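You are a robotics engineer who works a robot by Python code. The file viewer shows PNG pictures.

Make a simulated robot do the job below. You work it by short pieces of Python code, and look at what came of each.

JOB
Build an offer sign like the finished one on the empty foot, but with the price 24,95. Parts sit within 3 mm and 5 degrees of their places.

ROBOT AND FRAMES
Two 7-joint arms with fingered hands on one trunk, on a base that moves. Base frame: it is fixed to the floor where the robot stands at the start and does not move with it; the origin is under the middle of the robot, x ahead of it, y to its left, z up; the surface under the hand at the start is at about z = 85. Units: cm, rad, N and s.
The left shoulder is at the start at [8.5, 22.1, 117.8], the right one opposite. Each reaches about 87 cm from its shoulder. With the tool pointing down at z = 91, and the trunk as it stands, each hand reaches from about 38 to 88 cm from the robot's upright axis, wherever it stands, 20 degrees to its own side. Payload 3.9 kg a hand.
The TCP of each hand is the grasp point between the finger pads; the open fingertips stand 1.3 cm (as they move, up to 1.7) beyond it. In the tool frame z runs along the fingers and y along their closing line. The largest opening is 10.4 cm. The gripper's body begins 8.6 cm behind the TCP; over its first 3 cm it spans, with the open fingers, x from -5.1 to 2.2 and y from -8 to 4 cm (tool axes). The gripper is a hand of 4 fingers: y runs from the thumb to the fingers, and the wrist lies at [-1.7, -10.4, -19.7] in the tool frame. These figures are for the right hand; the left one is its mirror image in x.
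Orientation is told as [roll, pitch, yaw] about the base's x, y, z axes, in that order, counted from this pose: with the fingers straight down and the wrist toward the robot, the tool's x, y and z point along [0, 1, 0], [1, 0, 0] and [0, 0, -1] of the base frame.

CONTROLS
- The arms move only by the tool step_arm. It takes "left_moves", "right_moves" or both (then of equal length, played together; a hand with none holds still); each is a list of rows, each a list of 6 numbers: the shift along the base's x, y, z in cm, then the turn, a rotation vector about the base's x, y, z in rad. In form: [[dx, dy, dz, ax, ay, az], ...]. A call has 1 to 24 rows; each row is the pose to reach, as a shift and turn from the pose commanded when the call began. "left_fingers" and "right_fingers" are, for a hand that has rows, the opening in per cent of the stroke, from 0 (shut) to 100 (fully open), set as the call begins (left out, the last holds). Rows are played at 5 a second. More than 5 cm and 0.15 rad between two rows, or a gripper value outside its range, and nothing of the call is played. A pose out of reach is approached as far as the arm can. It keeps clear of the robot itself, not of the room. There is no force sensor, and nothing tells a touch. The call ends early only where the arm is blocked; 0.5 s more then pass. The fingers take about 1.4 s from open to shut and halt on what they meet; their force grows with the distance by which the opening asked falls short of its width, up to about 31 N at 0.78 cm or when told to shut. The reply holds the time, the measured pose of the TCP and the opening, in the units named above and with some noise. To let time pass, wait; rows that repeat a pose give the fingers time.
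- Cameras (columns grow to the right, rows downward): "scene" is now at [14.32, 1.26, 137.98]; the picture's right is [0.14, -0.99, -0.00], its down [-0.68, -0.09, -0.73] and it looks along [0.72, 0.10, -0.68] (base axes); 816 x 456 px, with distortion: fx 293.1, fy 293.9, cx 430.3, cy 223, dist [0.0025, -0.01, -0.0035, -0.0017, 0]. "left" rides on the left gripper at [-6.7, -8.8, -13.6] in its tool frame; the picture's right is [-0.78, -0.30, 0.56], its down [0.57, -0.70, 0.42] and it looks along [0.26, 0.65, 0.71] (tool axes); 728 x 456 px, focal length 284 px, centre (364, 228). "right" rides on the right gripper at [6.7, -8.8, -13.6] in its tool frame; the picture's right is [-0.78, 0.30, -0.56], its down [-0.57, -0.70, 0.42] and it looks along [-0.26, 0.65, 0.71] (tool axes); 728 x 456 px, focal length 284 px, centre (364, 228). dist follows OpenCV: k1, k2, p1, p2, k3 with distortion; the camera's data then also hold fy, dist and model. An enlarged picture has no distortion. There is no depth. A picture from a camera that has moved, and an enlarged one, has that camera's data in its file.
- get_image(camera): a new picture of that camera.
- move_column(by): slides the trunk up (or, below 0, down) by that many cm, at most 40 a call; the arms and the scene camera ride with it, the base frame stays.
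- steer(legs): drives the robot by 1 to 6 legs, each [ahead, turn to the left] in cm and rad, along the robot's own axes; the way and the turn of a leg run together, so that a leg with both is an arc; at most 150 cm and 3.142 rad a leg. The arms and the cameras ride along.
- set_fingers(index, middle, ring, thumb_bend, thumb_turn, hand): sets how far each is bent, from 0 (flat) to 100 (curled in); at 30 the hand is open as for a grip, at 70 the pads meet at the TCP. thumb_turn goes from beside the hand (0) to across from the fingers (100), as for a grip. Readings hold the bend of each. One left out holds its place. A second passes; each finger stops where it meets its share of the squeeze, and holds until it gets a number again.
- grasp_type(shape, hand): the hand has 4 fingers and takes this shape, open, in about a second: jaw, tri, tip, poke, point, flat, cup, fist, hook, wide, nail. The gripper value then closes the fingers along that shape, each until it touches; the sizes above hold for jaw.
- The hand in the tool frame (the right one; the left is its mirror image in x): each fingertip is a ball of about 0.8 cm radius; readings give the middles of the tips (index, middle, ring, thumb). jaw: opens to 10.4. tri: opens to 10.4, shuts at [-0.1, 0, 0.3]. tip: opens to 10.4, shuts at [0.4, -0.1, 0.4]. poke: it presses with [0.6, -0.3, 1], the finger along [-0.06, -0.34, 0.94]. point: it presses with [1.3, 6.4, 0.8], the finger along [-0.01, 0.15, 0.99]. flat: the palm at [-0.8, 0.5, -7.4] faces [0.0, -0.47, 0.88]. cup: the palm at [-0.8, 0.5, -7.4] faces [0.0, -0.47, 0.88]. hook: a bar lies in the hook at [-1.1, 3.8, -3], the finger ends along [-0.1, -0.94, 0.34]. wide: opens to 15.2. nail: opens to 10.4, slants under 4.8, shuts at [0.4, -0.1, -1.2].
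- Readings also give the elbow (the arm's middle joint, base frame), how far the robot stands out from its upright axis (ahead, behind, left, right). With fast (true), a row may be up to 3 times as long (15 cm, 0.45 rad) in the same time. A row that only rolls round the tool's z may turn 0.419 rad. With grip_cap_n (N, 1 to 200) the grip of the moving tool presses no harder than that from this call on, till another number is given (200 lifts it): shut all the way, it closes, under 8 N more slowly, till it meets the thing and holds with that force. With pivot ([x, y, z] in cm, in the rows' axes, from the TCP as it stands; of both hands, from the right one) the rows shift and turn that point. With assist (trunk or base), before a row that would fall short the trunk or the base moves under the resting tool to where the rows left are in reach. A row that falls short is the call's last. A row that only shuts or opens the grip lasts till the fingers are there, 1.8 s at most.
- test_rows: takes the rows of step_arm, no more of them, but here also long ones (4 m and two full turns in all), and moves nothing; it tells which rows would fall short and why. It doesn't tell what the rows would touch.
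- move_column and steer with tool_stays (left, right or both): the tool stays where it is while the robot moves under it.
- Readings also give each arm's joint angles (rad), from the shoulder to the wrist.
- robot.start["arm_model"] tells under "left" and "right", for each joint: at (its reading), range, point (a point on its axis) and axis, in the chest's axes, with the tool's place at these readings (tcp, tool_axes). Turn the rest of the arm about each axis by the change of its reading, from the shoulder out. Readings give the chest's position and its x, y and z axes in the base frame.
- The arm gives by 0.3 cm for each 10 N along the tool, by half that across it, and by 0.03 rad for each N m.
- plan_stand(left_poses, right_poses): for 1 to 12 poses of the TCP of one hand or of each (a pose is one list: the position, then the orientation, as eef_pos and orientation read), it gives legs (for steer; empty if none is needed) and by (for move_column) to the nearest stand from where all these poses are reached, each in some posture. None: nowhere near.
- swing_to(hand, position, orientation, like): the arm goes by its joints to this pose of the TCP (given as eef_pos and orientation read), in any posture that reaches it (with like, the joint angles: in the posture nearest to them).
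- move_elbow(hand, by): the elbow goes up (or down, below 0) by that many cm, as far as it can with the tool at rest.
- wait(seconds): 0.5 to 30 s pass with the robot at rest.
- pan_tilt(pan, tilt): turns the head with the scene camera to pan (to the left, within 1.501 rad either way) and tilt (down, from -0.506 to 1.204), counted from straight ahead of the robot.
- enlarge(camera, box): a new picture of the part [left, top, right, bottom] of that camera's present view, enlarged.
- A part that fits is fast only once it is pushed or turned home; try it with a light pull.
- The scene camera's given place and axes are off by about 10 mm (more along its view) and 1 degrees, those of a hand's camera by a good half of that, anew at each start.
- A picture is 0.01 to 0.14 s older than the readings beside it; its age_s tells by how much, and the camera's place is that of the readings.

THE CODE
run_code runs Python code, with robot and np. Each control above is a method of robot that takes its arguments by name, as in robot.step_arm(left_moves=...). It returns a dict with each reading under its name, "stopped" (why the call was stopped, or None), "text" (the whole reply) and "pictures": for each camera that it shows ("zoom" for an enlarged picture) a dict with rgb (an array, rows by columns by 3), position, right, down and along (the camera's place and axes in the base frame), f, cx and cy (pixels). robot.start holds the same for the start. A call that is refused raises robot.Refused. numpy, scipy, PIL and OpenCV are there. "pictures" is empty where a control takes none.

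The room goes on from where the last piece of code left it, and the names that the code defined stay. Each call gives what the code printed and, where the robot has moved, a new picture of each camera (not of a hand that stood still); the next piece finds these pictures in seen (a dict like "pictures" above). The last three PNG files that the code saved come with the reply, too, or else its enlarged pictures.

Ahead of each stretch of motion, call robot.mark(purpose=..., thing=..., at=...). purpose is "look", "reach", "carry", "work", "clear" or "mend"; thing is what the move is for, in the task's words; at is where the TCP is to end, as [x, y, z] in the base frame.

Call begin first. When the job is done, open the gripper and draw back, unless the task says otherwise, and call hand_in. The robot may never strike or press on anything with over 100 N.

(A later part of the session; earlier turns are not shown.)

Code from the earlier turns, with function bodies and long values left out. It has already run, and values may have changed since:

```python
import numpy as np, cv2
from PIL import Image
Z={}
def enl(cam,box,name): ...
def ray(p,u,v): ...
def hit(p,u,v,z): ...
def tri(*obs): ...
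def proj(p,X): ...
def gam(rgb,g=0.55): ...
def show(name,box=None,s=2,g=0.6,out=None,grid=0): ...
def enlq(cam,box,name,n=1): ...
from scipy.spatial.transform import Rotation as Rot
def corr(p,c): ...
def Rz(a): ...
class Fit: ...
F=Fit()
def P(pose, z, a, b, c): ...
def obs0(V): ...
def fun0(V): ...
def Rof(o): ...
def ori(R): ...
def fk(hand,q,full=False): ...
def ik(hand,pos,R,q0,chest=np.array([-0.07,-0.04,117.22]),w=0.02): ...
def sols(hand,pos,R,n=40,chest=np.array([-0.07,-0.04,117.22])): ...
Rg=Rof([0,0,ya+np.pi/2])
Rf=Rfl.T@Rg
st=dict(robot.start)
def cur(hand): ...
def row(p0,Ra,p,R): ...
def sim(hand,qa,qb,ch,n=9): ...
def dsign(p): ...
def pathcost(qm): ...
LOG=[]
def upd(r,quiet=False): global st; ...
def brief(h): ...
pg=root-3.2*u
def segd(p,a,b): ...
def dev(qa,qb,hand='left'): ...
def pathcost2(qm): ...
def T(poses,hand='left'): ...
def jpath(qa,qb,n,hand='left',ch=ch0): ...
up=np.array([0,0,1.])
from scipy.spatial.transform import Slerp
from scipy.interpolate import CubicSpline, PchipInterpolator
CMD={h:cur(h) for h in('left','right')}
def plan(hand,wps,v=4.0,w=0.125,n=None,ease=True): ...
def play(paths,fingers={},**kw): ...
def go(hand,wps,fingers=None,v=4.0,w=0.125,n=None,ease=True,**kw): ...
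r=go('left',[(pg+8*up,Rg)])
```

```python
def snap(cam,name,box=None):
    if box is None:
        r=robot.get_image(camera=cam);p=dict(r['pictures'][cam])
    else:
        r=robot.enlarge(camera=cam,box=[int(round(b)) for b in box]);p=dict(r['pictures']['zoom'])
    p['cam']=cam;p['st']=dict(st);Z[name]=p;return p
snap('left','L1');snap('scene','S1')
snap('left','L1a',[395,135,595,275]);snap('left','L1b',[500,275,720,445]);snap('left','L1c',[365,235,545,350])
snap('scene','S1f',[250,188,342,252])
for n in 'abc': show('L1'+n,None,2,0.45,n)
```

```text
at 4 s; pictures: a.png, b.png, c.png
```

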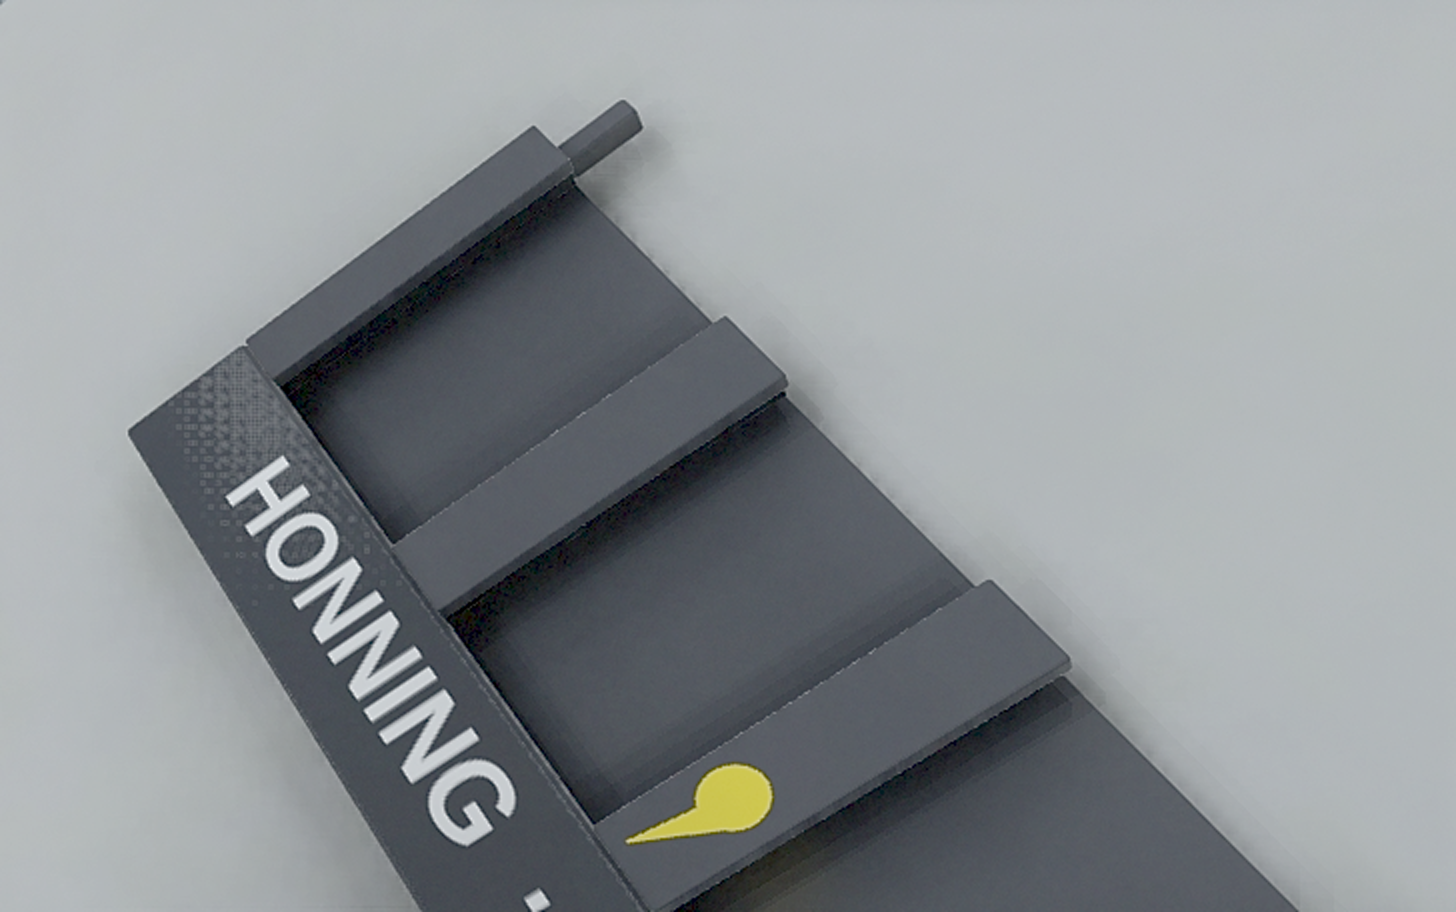

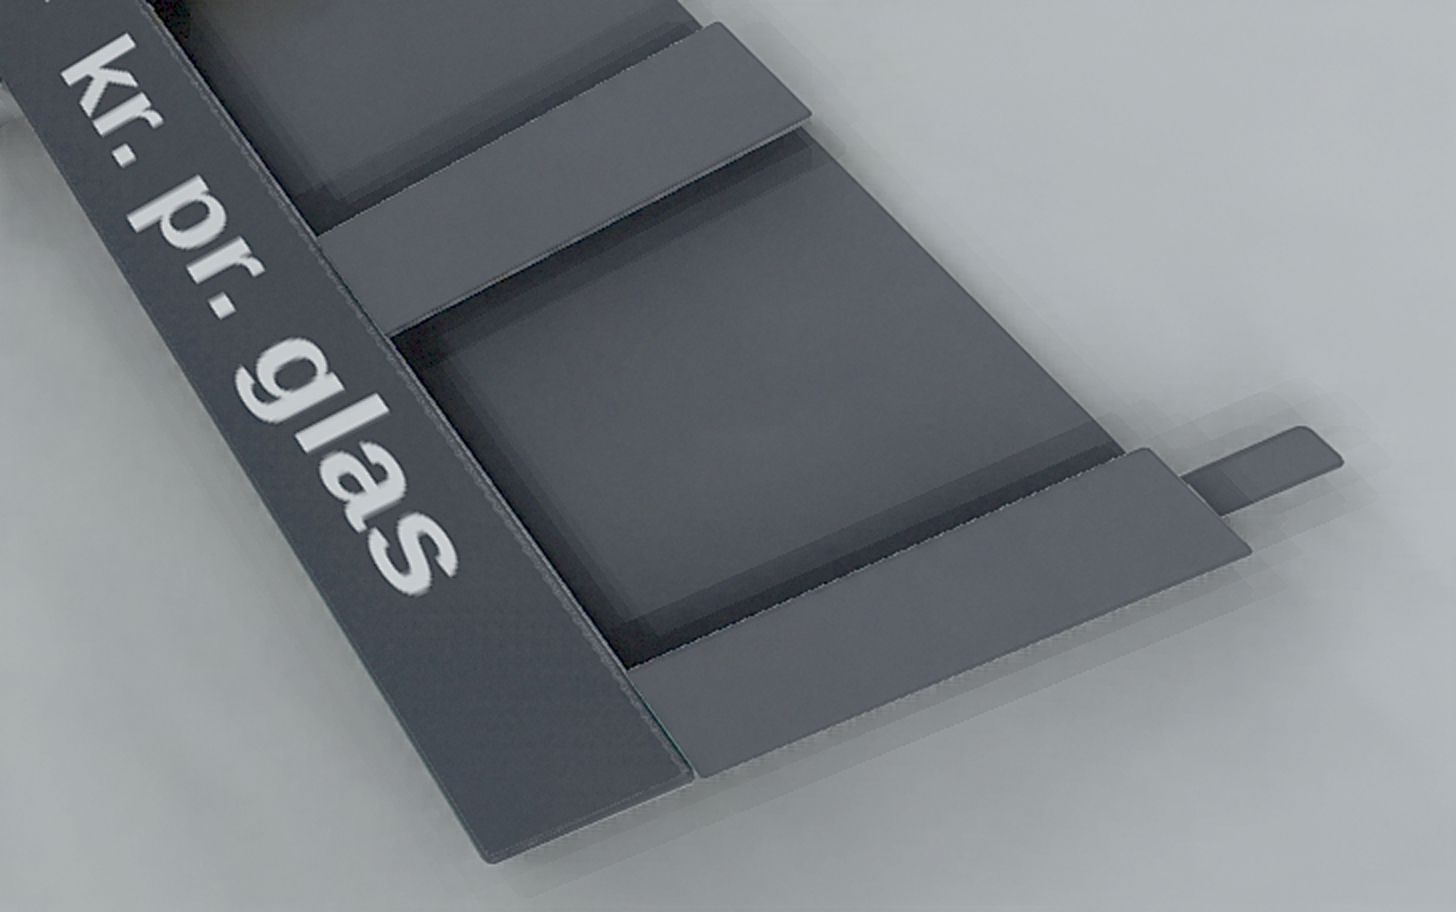

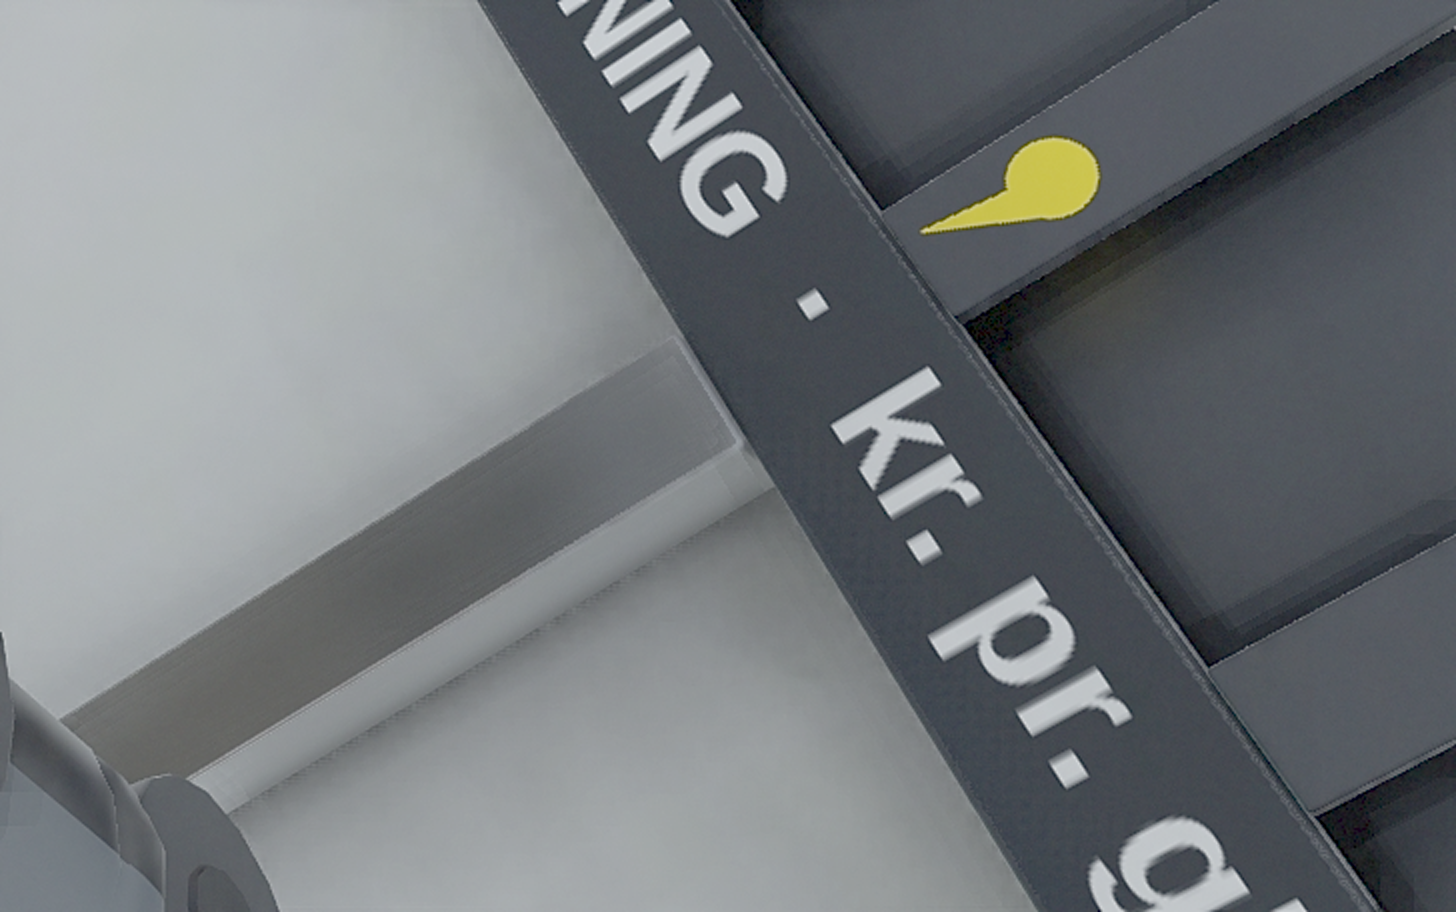

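```python
Z['frame2']['cam']='scene'
F.add('fl',[68.85,45,0.43]);F.add('fdim',[1.3,2.2,7.3,4.8,1.4,1.2,1.33,11.2]);F.add('fpt',[0,2.4,0,1.1])
def un2(uv,off=(0,0),s=2): return ((uv[0]+.5)/s-.5+off[0],(uv[1]+.5)/s-.5+off[1])
def obs1(V):
    Tf,Hb,Hf,pp,wp,wo,sw,Ls=V['fdim'];W=V['hdim'][0];zt=V['zt']
    Rl=Rz(V['fl'][2])@Rot.from_rotvec([0,np.pi/2,0]).as_matrix();o=np.array([V['fl'][0],V['fl'][1],zt+Tf/2])
    f=lambda b,c,a=-Tf/2:o+Rl@np.array([a,b,c])
    O=[]
    A=lambda uv:un2(uv,(130,30),4);B=lambda uv:un2(uv,(400,10),4)
    cm=V['fpt']
    for X,n,uv in [(f(W/2,0),'L1a',(128,432)),(f(W/2,Hb),'L1a',(243,345)),(f(W/2,Hf),'L1a',(534,126)),(f(W/2-wo,Hf),'L1a',(572,162)),(f(pp+wp/2,Hf),'L1a',(726,317)),(f(pp-wp/2,Hf),'L1a',(787,379)),(f(wp/2,Hf),'L1a',(990,579)),(f(-wp/2,Hf),'L1a',(1070,661)),
        (f(-pp+wp/2,Hf),'L1b',(719,21)),(f(-pp-wp/2,Hf),'L1b',(811,116)),(f(-W/2+wo,Hf),'L1b',(1148,447)),(f(-W/2,Hf),'L1b',(1251,552)),(f(-W/2,Hb),'L1b',(692,773)),(f(-W/2,0),'L1b',(490,860)),
        (f(sw/2,0),'L1c',(678,336)),(f(-sw/2,0),'L1c',(742,440)),(f(cm[0],cm[1]),'L1c',(920,233)),(f(cm[2],cm[3]),'L1c',(813,305))]:
        O.append((X,n,un2(uv)))
    for X,uv in [(f(W/2,Hf),A((63,382))),(f(pp+wp/2,Hf),A((567,299))),(f(pp-wp/2,Hf),A((699,279))),(f(wp/2,Hf),A((1090,213))),(f(-wp/2,Hf),A((1218,193))),(f(cm[0],cm[1]),A((1112,497))),(f(cm[2],cm[3]),A((1112,577))),(f(sw/2,0),A((1052,664))),(f(-sw/2,0),A((1203,638))),(f(W/2,0,Tf/2),A((18,943))),
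        (f(-pp+wp/2,Hf),B((520,210))),(f(-pp-wp/2,Hf),B((646,189))),(f(-W/2+wo,Hf),B((1016,129))),(f(-W/2,Hf),B((1110,114))),(f(-W/2,Hb),B((1138,405))),(f(-W/2,0),B((1148,535))),(f(-W/2,0,Tf/2),B((1175,622)))]:
        O.append((X,'frame2',uv))
    O+=[(f(sw/2,-Ls),'frame',(365,394)),(f(-sw/2,-Ls),'frame',(398,390)),(f(sw/2,-Ls,Tf/2),'frame',(373,417)),(f(-sw/2,-Ls,Tf/2),'frame',(406,412))]
    return O
def ptres(O,V,sig=1.2):
    C={};r=[]
    for X,n,uv in O:
        if n not in C: C[n]=corr(Z[n],V[Z[n]['cam']])
        r.append((proj(C[n],X)[0]-uv)/sig)
    return r
V1=F.solve(lambda V:ptres(obs0(V)+obs1(V),V))
```

```text
scene [-0.299, -0.06, -0.205, 0.02, 0.006, -0.003] +- [0.242, 0.282, 0.335, 0.003, 0.003, 0.003]
left [0.376, 0.212, -0.409, -0.003, -0.001, 0.004] +- [0.19, 0.175, 0.269, 0.003, 0.003, 0.003]
right [0.732, 0.042, 0.528, 0.006, 0.006, 0.003] +- [0.303, 0.238, 0.304, 0.004, 0.004, 0.003]
zt 85.027 +- 0.33
hd [83.262, -15.49, 0.429] +- [0.262, 0.223, 0.005]
hdim [20.588, 4.396, 1.182] +- [0.095, 0.038, 0.035]
sg [66.892, 5.495, 0.109] +- [0.177, 0.13, 0.005]
sgz [12.783, 20.11] +- [0.102, 0.082]
rk [61.977, -13.732, 0.265] +- [0.238, 0.198, 0.005]
rkd [4.122, 6.594, 10.951, 7.501, 6.919, 0.025] +- [0.034, 0.044, 0.146, 0.16, 0.06, 0.034]
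ft [44.939, 26.477, 0.001] +- [0.085, 0.135, 0.007]
ftd [1.442, 2.802, 4.937] +- [0.019, 0.027, 0.176]
fl [69.557, 45.241, 0.431] +- [0.096, 0.091, 0.004]
fdim [1.153, 2.221, 7.431, 4.991, 1.271, 0.942, 1.309, 11.593] +- [0.045, 0.03, 0.041, 0.026, 0.021, 0.018, 0.032, 0.094]
fpt [0.26, 2.481, 0.216, 1.234] +- [0.023, 0.031, 0.024, 0.03]
rms 0.9241064559042574
at 4 s; pictures: none, as the robot has not moved
```

```python
ya=V1['fl'][2];u=np.array([np.cos(ya),np.sin(ya),0])
root=np.array([V1['fl'][0],V1['fl'][1],86.3]);pg=root-3.0*u;Rg=Rof([0,0,ya+np.pi/2])
robot.mark(purpose='reach',thing='sign frame (by its stem)',at=[float(a) for a in pg])
r=upd(robot.grasp_type(shape='tri',hand='left'));print(st['left_fingertips'],st['left_bend'])
r=go('left',[(pg+2.2*up,Rg)],fingers=30,n=5)
print(st['left_fingertips'],st['left_bend'])
snap('left','L2')
snap('left','L2a',[280,180,500,380]);show('L2a',None,2,0.5,'a')
```

```text
[[-1.21, 5.96, 0.33], [1.08, 6.05, 0.42], [2.92, -0.72, -4.88], [0.02, -6.05, -0.02]] [30.0, 30.0, 92.0, 30.0, 98.0]
left err [-0.07  0.03  0.  ] [-0.005, 0.002, -0.006]
left [66.76, 44.02, 88.5] [0.004, 0.004, 1.996] gap 3.31 q [1.148, 0.71, -1.094, 0.752, 0.88, -1.806, 2.208] elbow [34.92, 33.7, 111.27] chest [-0.07, -0.04, 117.18] t 6.7
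[[-0.9, 2.25, 0.38], [1.17, 2.24, 0.39], [3.03, -0.71, -5.41], [0.04, -2.64, 0.23]] [58.0, 58.0, 95.0, 56.0, 100.0]
at 7 s; pictures: scene, left, a.png
```

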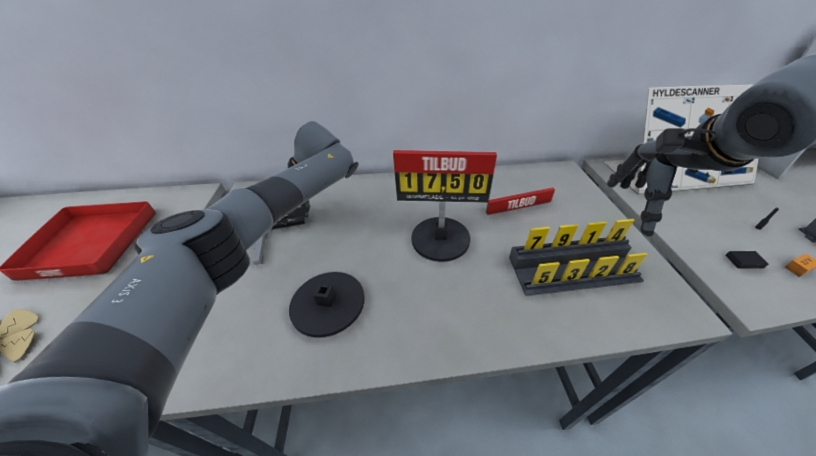

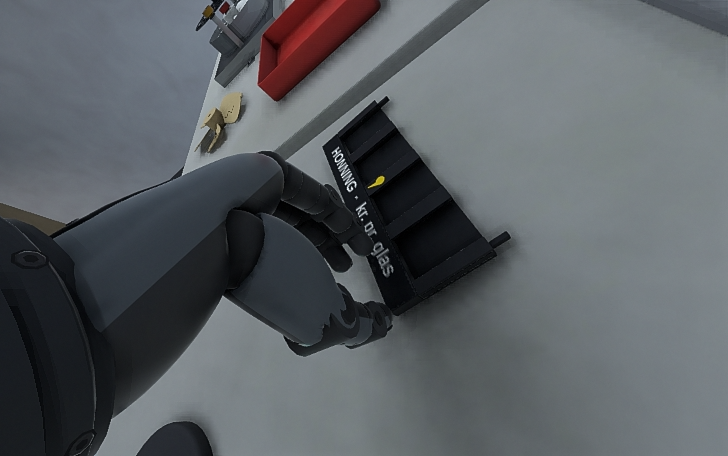

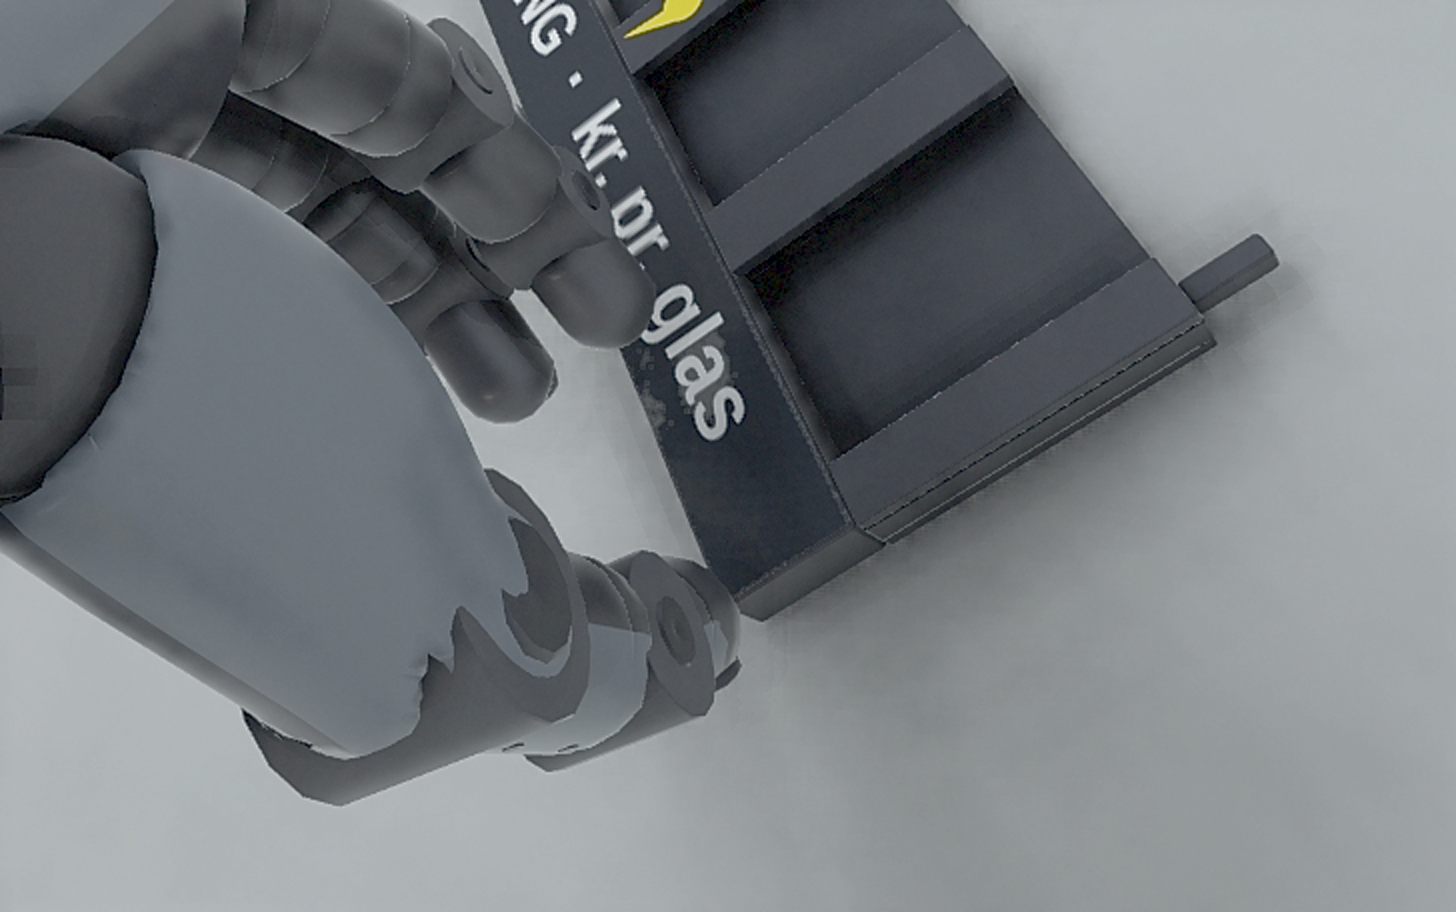

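```python
print(LOG[-1]['text'])
snap('scene','S2');snap('scene','S2a',[215,170,345,280]);show('S2a',None,2,0.6,'a')
c=corr(Z['L2'],V1['left'])
O=obs1(V1)
im=gam(Z['L2']['rgb'],0.6).copy();im=cv2.resize(im,None,fx=2,fy=2)
for X,n,uv in O:
    q=proj(c,X)[0]*2+.5;cv2.circle(im,(int(q[0]),int(q[1])),3,(0,255,0),-1)
for t in st['left_fingertips']:
    p,R=cur('left');q=proj(c,p+R@t)[0]*2+.5;cv2.circle(im,(int(q[0]),int(q[1])),3,(255,0,0),-1)
Image.fromarray(im).save('b.png')
c=corr(Z['L2a'],V1['left'])
for n,uv in [('br',(738,598)),('tr',(1203,320)),('dot',(574,78))]: print(n,hit(c,*un2(uv),86.2))
c=corr(Z['L2'],V1['left'])
for n,uv in [('bl',(322,146)),('tl',(374,101))]: print(n,hit(c,*uv,86.2))
```

```text
time_s: 6.7
left_eef_pos: [66.76, 44.02, 88.5]
left_orientation: [0.004, 0.004, 1.996]
left_finger_gap: 3.31
left_shape: tri
left_bend: [58.0, 58.0, 95.0, 56.0, 100.0]
left_fingertips: [[-0.9, 2.25, 0.38], [1.17, 2.24, 0.39], [3.03, -0.71, -5.41], [0.04, -2.64, 0.23]]
left_joint angles: [1.148, 0.71, -1.094, 0.752, 0.88, -1.806, 2.208]
left_elbow: [34.92, 33.7, 111.27]
right_eef_pos: [54.82, -26.04, 109.59]
right_orientation: [-0.001, -0.001, 0.0]
right_finger_gap: 10.36
right_shape: jaw
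right_bend: [30.0, 30.0, 30.0, 30.0, 98.0]
right_fingertips: [[1.25, 5.92, 0.3], [-1.07, 6.09, 0.36], [-3.49, 6.04, 0.02], [0.04, -6.05, 0.07]]
right_joint angles: [0.956, 1.566, -0.599, 1.883, -1.726, 1.286, -2.527]
right_elbow: [18.43, -49.16, 122.32]
left joints allow a turn about the tool's z of: [2.967, 0.0]
trunk travel left (down, up): [-62.5, 31.5]
robot x, y, heading: [0.31, -0.07, -0.003]
stands out: [79.3, 23.5, 49.5, 55.8]
chest position: [-0.07, -0.04, 117.18]
chest axes: [[1.0, 0.0, -0.0002], [0.0, 1.0, 0.0], [0.0002, 0.0, 1.0]]
head pan, tilt: [0.136, 0.752]
br [68.01 42.43 86.2 ]
tr [74.6  45.26 86.2 ]
dot [64.51 52.45 86.2 ]
bl [59.26 61.14 86.2 ]
tl [65.99 63.93 86.2 ]
at 7 s; pictures: a.png, b.png
```

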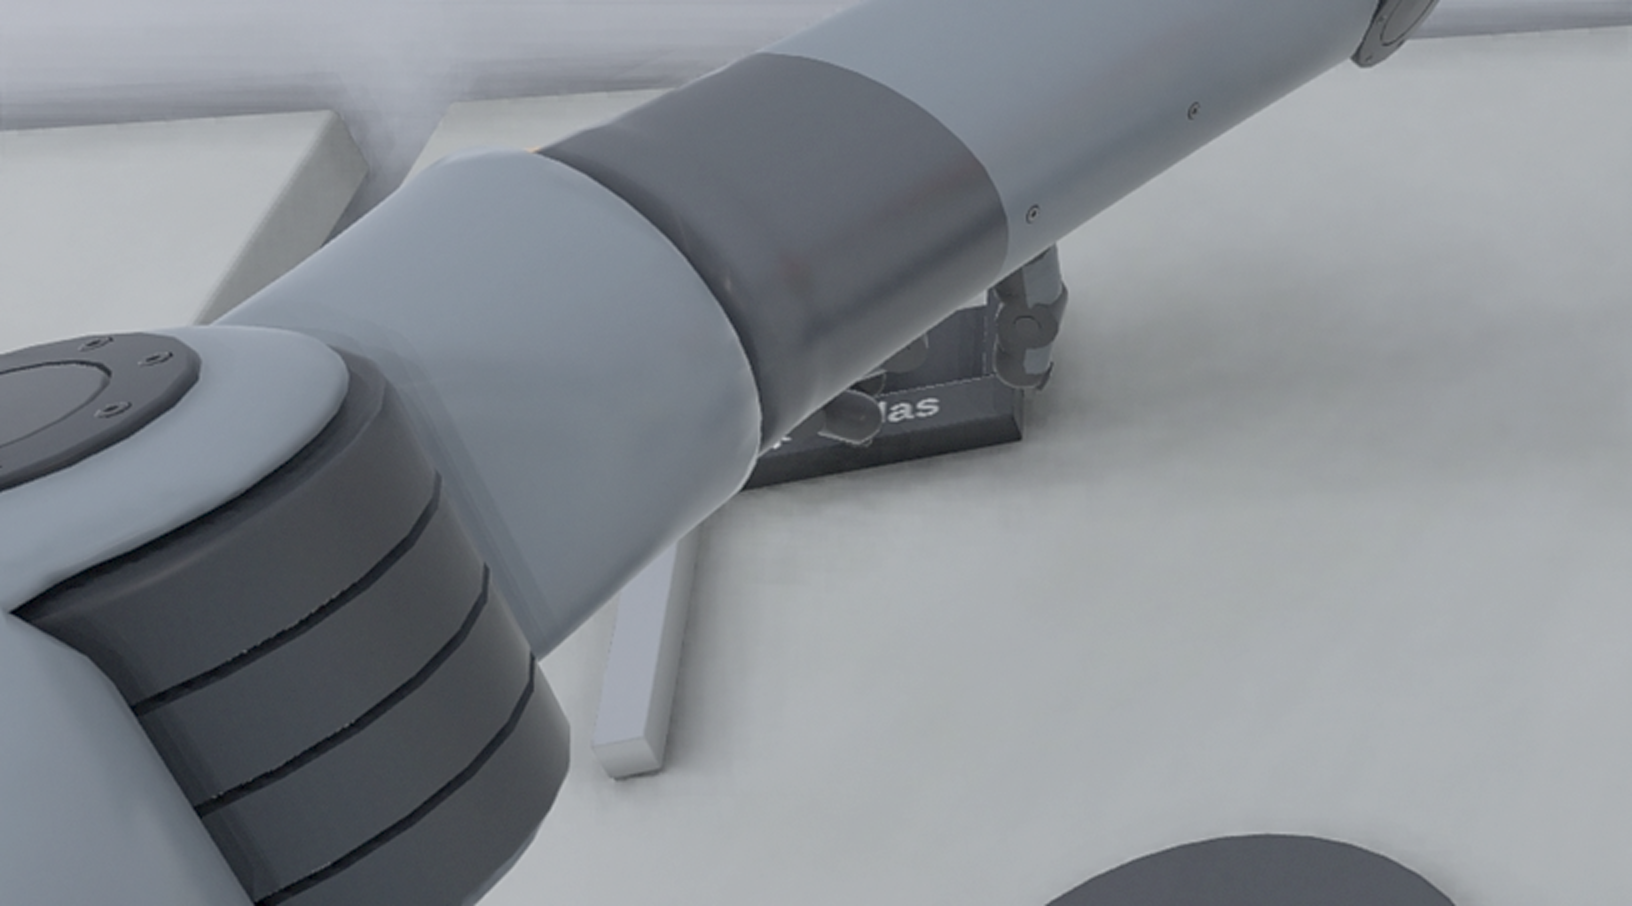

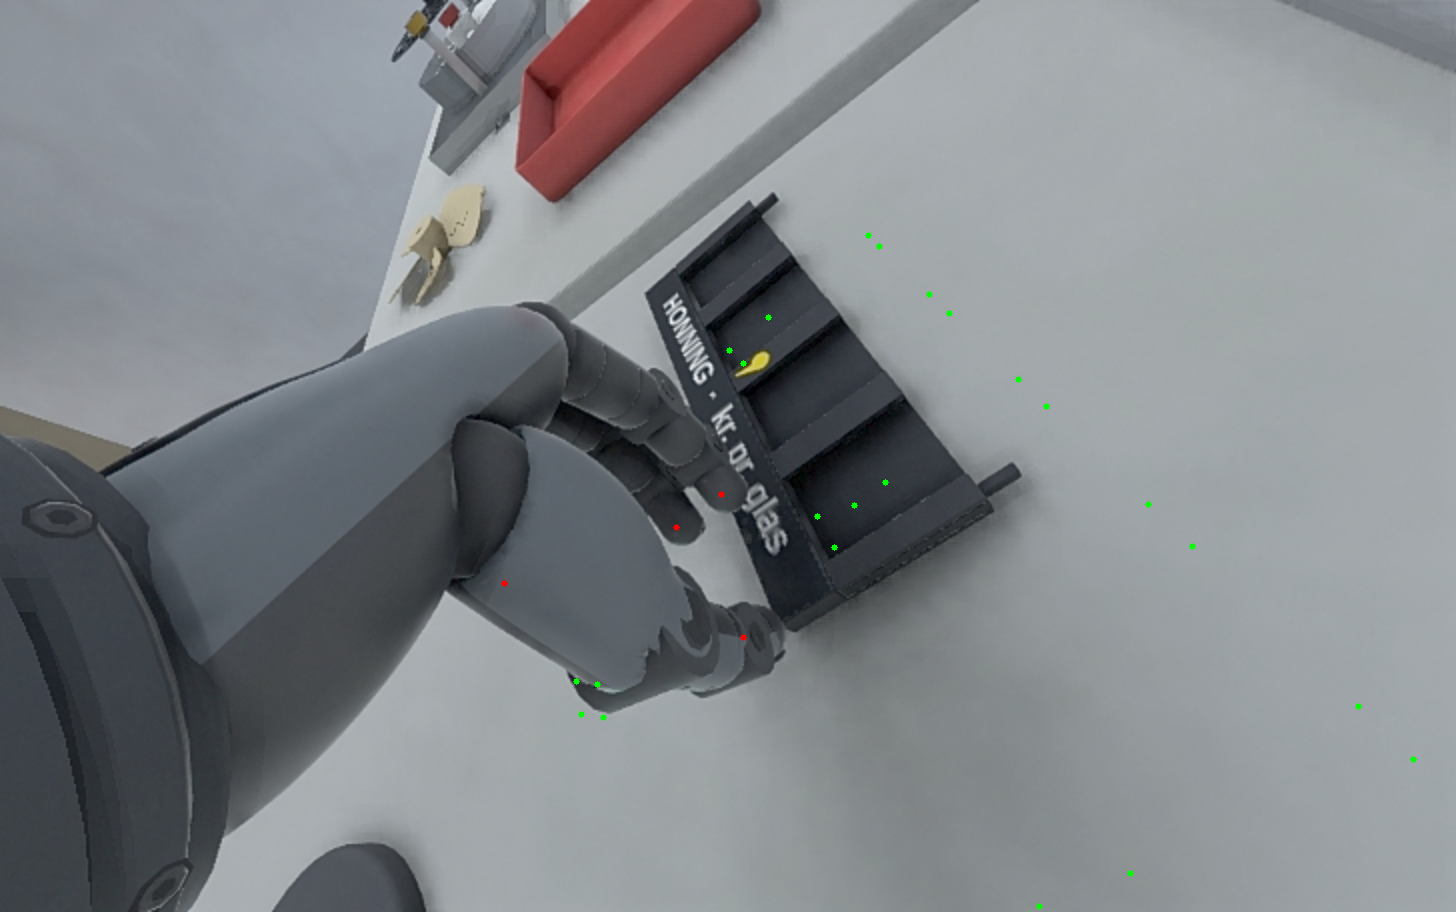

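```python
d=np.abs(Z['S2']['rgb'].astype(int)-Z['S1']['rgb'].astype(int)).max(2)
for n,b in dict(foot=(285,268,370,340),sign=(390,145,500,265),header=(485,185,560,218),rack=(505,215,655,300)).items(): print(n,(d[b[1]:b[3],b[0]:b[2]]>40).sum())
snap('left','L2b',[310,85,460,215]);show('L2b',None,2,0.5,'a')
F.add('fl2',[63.6,51.8,0.43])
def obs2(V):
    Tf,Hb,Hf,pp,wp,wo,sw,Ls=V['fdim'];W=V['hdim'][0];zt=V['zt'];cm=V['fpt']
    Rl=Rz(V['fl2'][2])@Rot.from_rotvec([0,np.pi/2,0]).as_matrix();o=np.array([V['fl2'][0],V['fl2'][1],zt+Tf/2])
    f=lambda b,c,a=-Tf/2:o+Rl@np.array([a,b,c])
    O=[(f(-W/2,Hf),'L2a',(1202,319)),(f(-W/2+wo,Hf),'L2a',(1155,258)),(f(-W/2,Hf,Tf/2),'L2a',(1216,343)),(f(-W/2,0,Tf/2),'L2a',(762,621)),(f(-W/2,Hb),'L2a',(857,527)),(f(-pp+wp/2,Hf),'L2a',(966,24)),(f(-pp-wp/2,Hf),'L2a',(1007,75)),(f(cm[0],cm[1]),'L2a',(623,39)),(f(cm[2],cm[3]),'L2a',(574,78)),
       (f(sw/2,-Ls),'S2a',(592,745)),(f(-sw/2,-Ls),'S2a',(646,737)),(f(sw/2,-Ls,Tf/2),'S2a',(610,779)),(f(-sw/2,-Ls,Tf/2),'S2a',(662,770)),(f(-W/2,0,Tf/2),'S2a',(1022,440)),(f(W/2,0),'L2',(645,293)),(f(W/2,Hf),'L2',(749,202))]
    return [(X,n,un2(uv)) for X,n,uv in O]
V2=F.solve(lambda V:ptres(obs0(V)+obs1(V)+obs2(V),V))
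```

```text
foot 0
sign 0
header 0
rack 0
scene [-0.29, -0.014, -0.218, 0.021, 0.006, -0.003] +- [0.23, 0.273, 0.303, 0.003, 0.003, 0.003]
left [0.328, 0.179, -0.381, -0.004, 0.001, 0.004] +- [0.184, 0.167, 0.262, 0.003, 0.003, 0.003]
right [0.743, 0.069, 0.538, 0.006, 0.006, 0.003] +- [0.284, 0.223, 0.301, 0.004, 0.004, 0.003]
zt 85.007 +- 0.323
hd [83.279, -15.507, 0.429] +- [0.25, 0.194, 0.005]
hdim [20.597, 4.398, 1.182] +- [0.074, 0.037, 0.035]
sg [66.882, 5.486, 0.109] +- [0.168, 0.114, 0.005]
sgz [12.79, 20.117] +- [0.099, 0.075]
rk [61.985, -13.751, 0.265] +- [0.237, 0.164, 0.005]
rkd [4.125, 6.599, 10.943, 7.489, 6.923, 0.025] +- [0.032, 0.04, 0.143, 0.158, 0.058, 0.034]
ft [44.907, 26.457, 0.001] +- [0.081, 0.131, 0.007]
ftd [1.441, 2.802, 4.962] +- [0.019, 0.025, 0.164]
fl [69.559, 45.249, 0.431] +- [0.094, 0.083, 0.004]
fdim [1.154, 2.227, 7.433, 4.988, 1.27, 0.94, 1.321, 11.596] +- [0.033, 0.026, 0.035, 0.021, 0.02, 0.017, 0.029, 0.077]
fpt [0.264, 2.47, 0.226, 1.232] +- [0.022, 0.029, 0.023, 0.027]
fl2 [63.5, 51.71, 0.426] +- [0.104, 0.085, 0.005]
rms 0.9352571708621621
at 7 s; pictures: a.png
```

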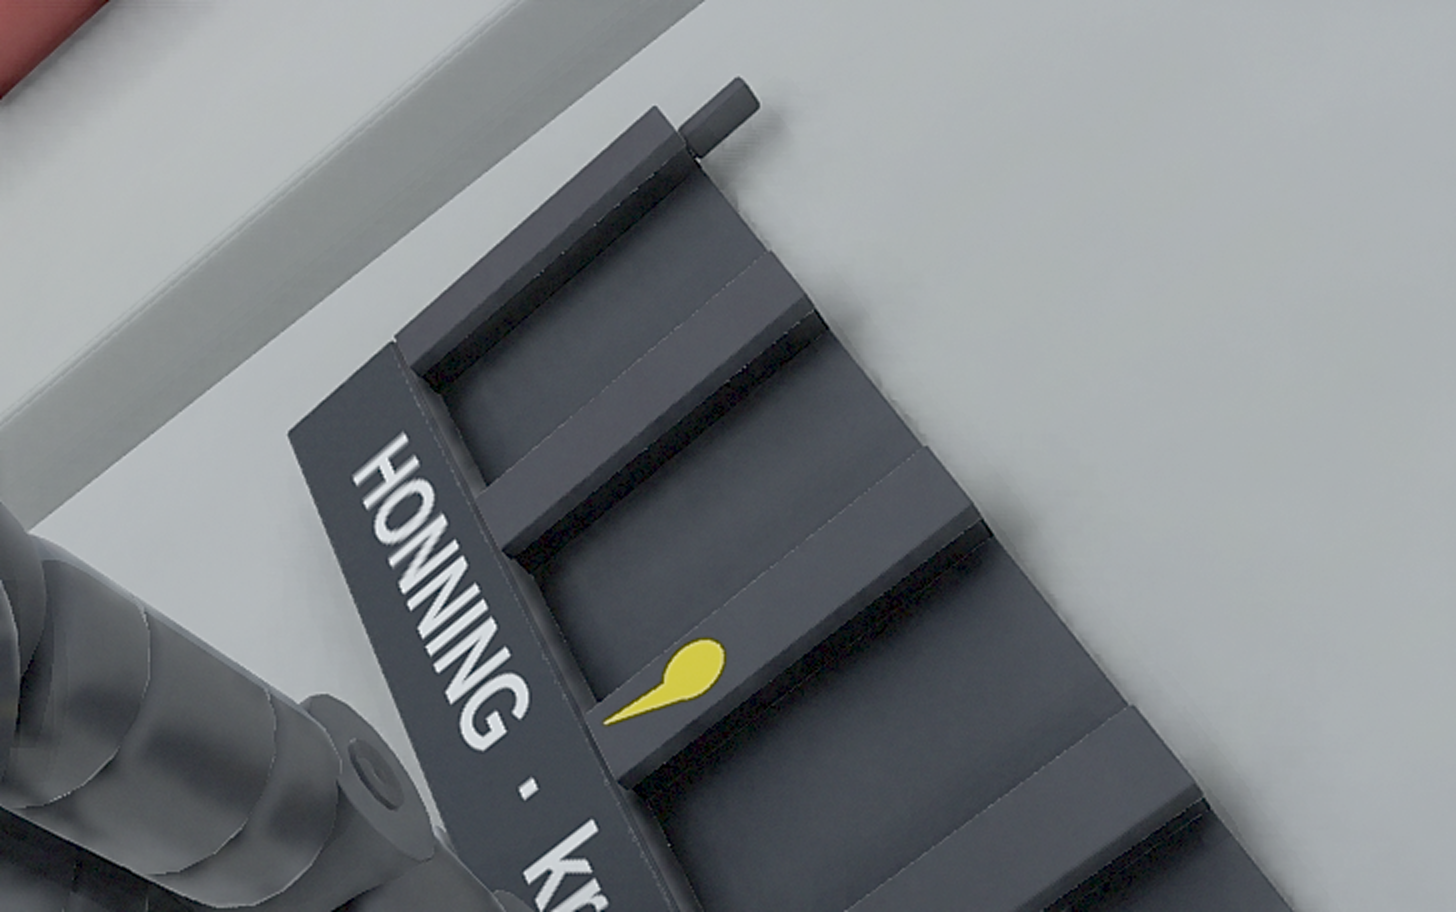

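```python
ya=V2['fl2'][2];u=np.array([np.cos(ya),np.sin(ya),0])
root=np.array([V2['fl2'][0],V2['fl2'][1],86.3]);pg=root-2.9*u;Rg=Rof([0,0,ya+np.pi/2])
f=np.array([44.9,26.5,0])
T([(pg+2*up,Rg),(pg,Rg),(pg+6*up,Rg),(f+107*up,Rf),(f+101*up,Rf)])
robot.mark(purpose='mend',thing='sign frame (it shifted; reach its stem anew)',at=[float(a) for a in pg])
r=go('left',[((CMD['left'][0]+pg+2.0*up)/2+0.5*up,Rg),(pg+2.0*up,Rg)],v=2.5)
snap('left','L3');snap('left','L3a',[300,170,520,350])
c=corr(Z['L3a'],V2['left'])
def overlay(name,V,segs,out,s=2,g=0.55,c=None):
    c=c or corr(Z[name],V[Z[name]['cam']]);im=cv2.resize(gam(Z[name]['rgb'],g),None,fx=s,fy=s,interpolation=cv2.INTER_CUBIC)
    for a,b in segs:
        if min((np.array(a)-c['position'])@c['along'],(np.array(b)-c['position'])@c['along'])<1: continue
        q=np.clip(((proj(c,np.array([a,b]))+.5)*s-.5)*16,-1e6,1e6)
        cv2.line(im,tuple(int(v) for v in q[0]),tuple(int(v) for v in q[1]),(0,255,0),1,cv2.LINE_AA,4)
    Image.fromarray(im).save(out+'.png')
def boxsegs(o,R,lo,hi):
    C=[o+R@np.array([[lo,hi][i>>k&1][k] for k in range(3)]) for i in range(8)]
    return [(C[i],C[i|1<<k]) for i in range(8) for k in range(3) if not i>>k&1]
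Rl=Rz(ya)@Rot.from_rotvec([0,np.pi/2,0]).as_matrix();o=np.array([root[0],root[1],85.58])
overlay('L3a',V2,boxsegs(o,Rl,(-.58,-10.3,0),(.58,10.3,7.43))+boxsegs(o,Rl,(-.6,-.66,-11.6),(.6,.66,0)),'a')
```

```text
every row is in reach | left fingertips at the last pose, as now bent (base frame): [[45.3, 28.8, 101.9], [45.4, 28.8, 99.9], [39.6, 25.8, 98.0], [45.3, 23.9, 101.1]]
left err [-0.12 -0.08  0.  ] [-0.002, 0.0, -0.002]
left [60.74, 50.43, 88.3] [0.001, 0.002, 1.995] gap 3.1 q [0.941, 1.018, -1.0, 1.162, 0.902, -1.831, 2.264] elbow [28.4, 42.25, 111.29] chest [0.05, 0.01, 117.31] t 8.2
at 8 s; pictures: scene, left, a.png
```

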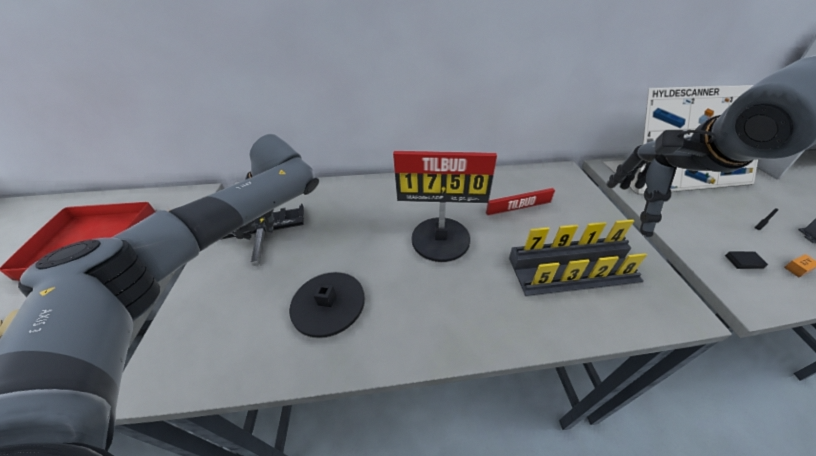

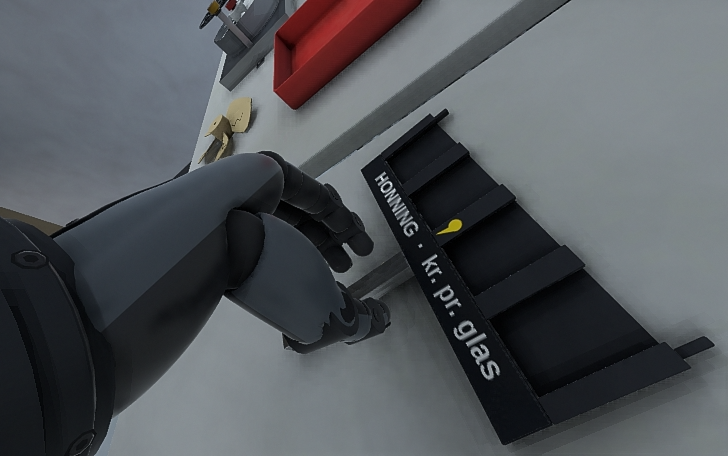

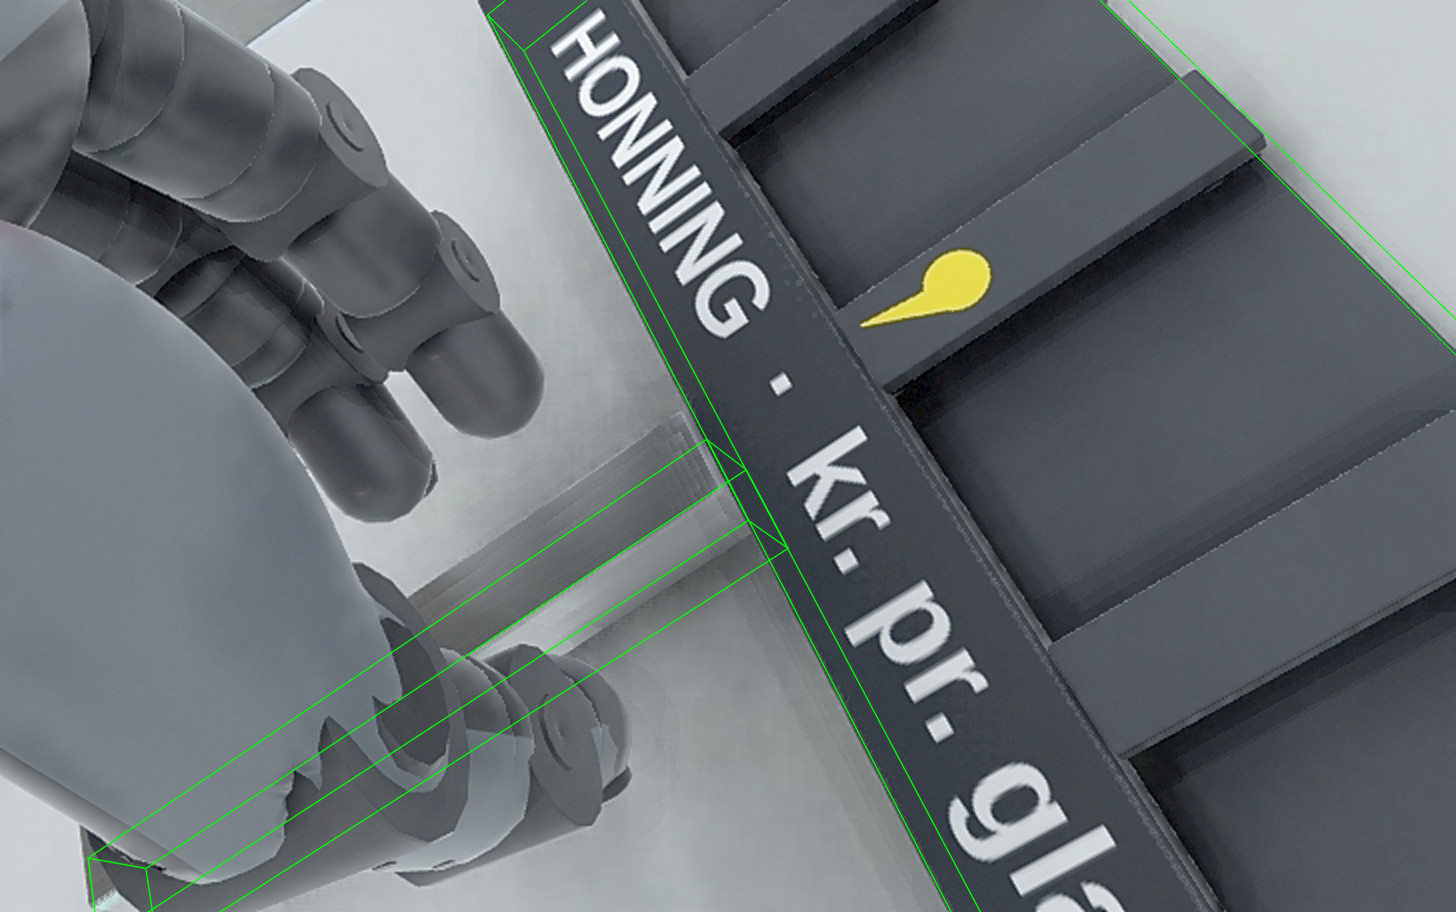

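```python
snap('left','L3b',[470,300,728,456]);snap('left','L3c',[345,100,535,225])
show('L3b',None,2,0.5,'a');show('L3c',None,2,0.5,'b')
for n in ['L1','L2','L3']:
    p=Z[n];s=p['st'];R=Rof(s['left_orientation']);t=np.array(s['left_eef_pos'])
    print(n,np.round(R.T@(p['position']-t),3).tolist(),np.round(R.T@p['along'],4).tolist(),np.round(R.T@p['right'],4).tolist(),p['age_s'],s['left_fingertips'])
```

```text
L1 [-6.694, -8.931, -13.855] [0.2633, 0.6492, 0.7136] [-0.7769, -0.2957, 0.5558] 0.046 [[-1.21, 5.96, 0.33], [1.08, 6.05, 0.42], [3.45, 5.98, 0.05], [0.02, -6.05, -0.02]]
L2 [-6.67, -8.864, -13.821] [0.263, 0.6489, 0.714] [-0.7759, -0.2977, 0.5562] 0.046 [[-0.9, 2.25, 0.38], [1.17, 2.24, 0.39], [3.03, -0.71, -5.41], [0.04, -2.64, 0.23]]
L3 [-6.76, -8.814, -13.659] [0.2653, 0.6488, 0.7133] [-0.7759, -0.2954, 0.5573] 0.046 [[-0.84, 2.42, 0.45], [1.17, 2.24, 0.39], [3.03, -0.71, -5.41], [0.02, -2.35, 0.29]]
at 8 s; pictures: a.png, b.png
```

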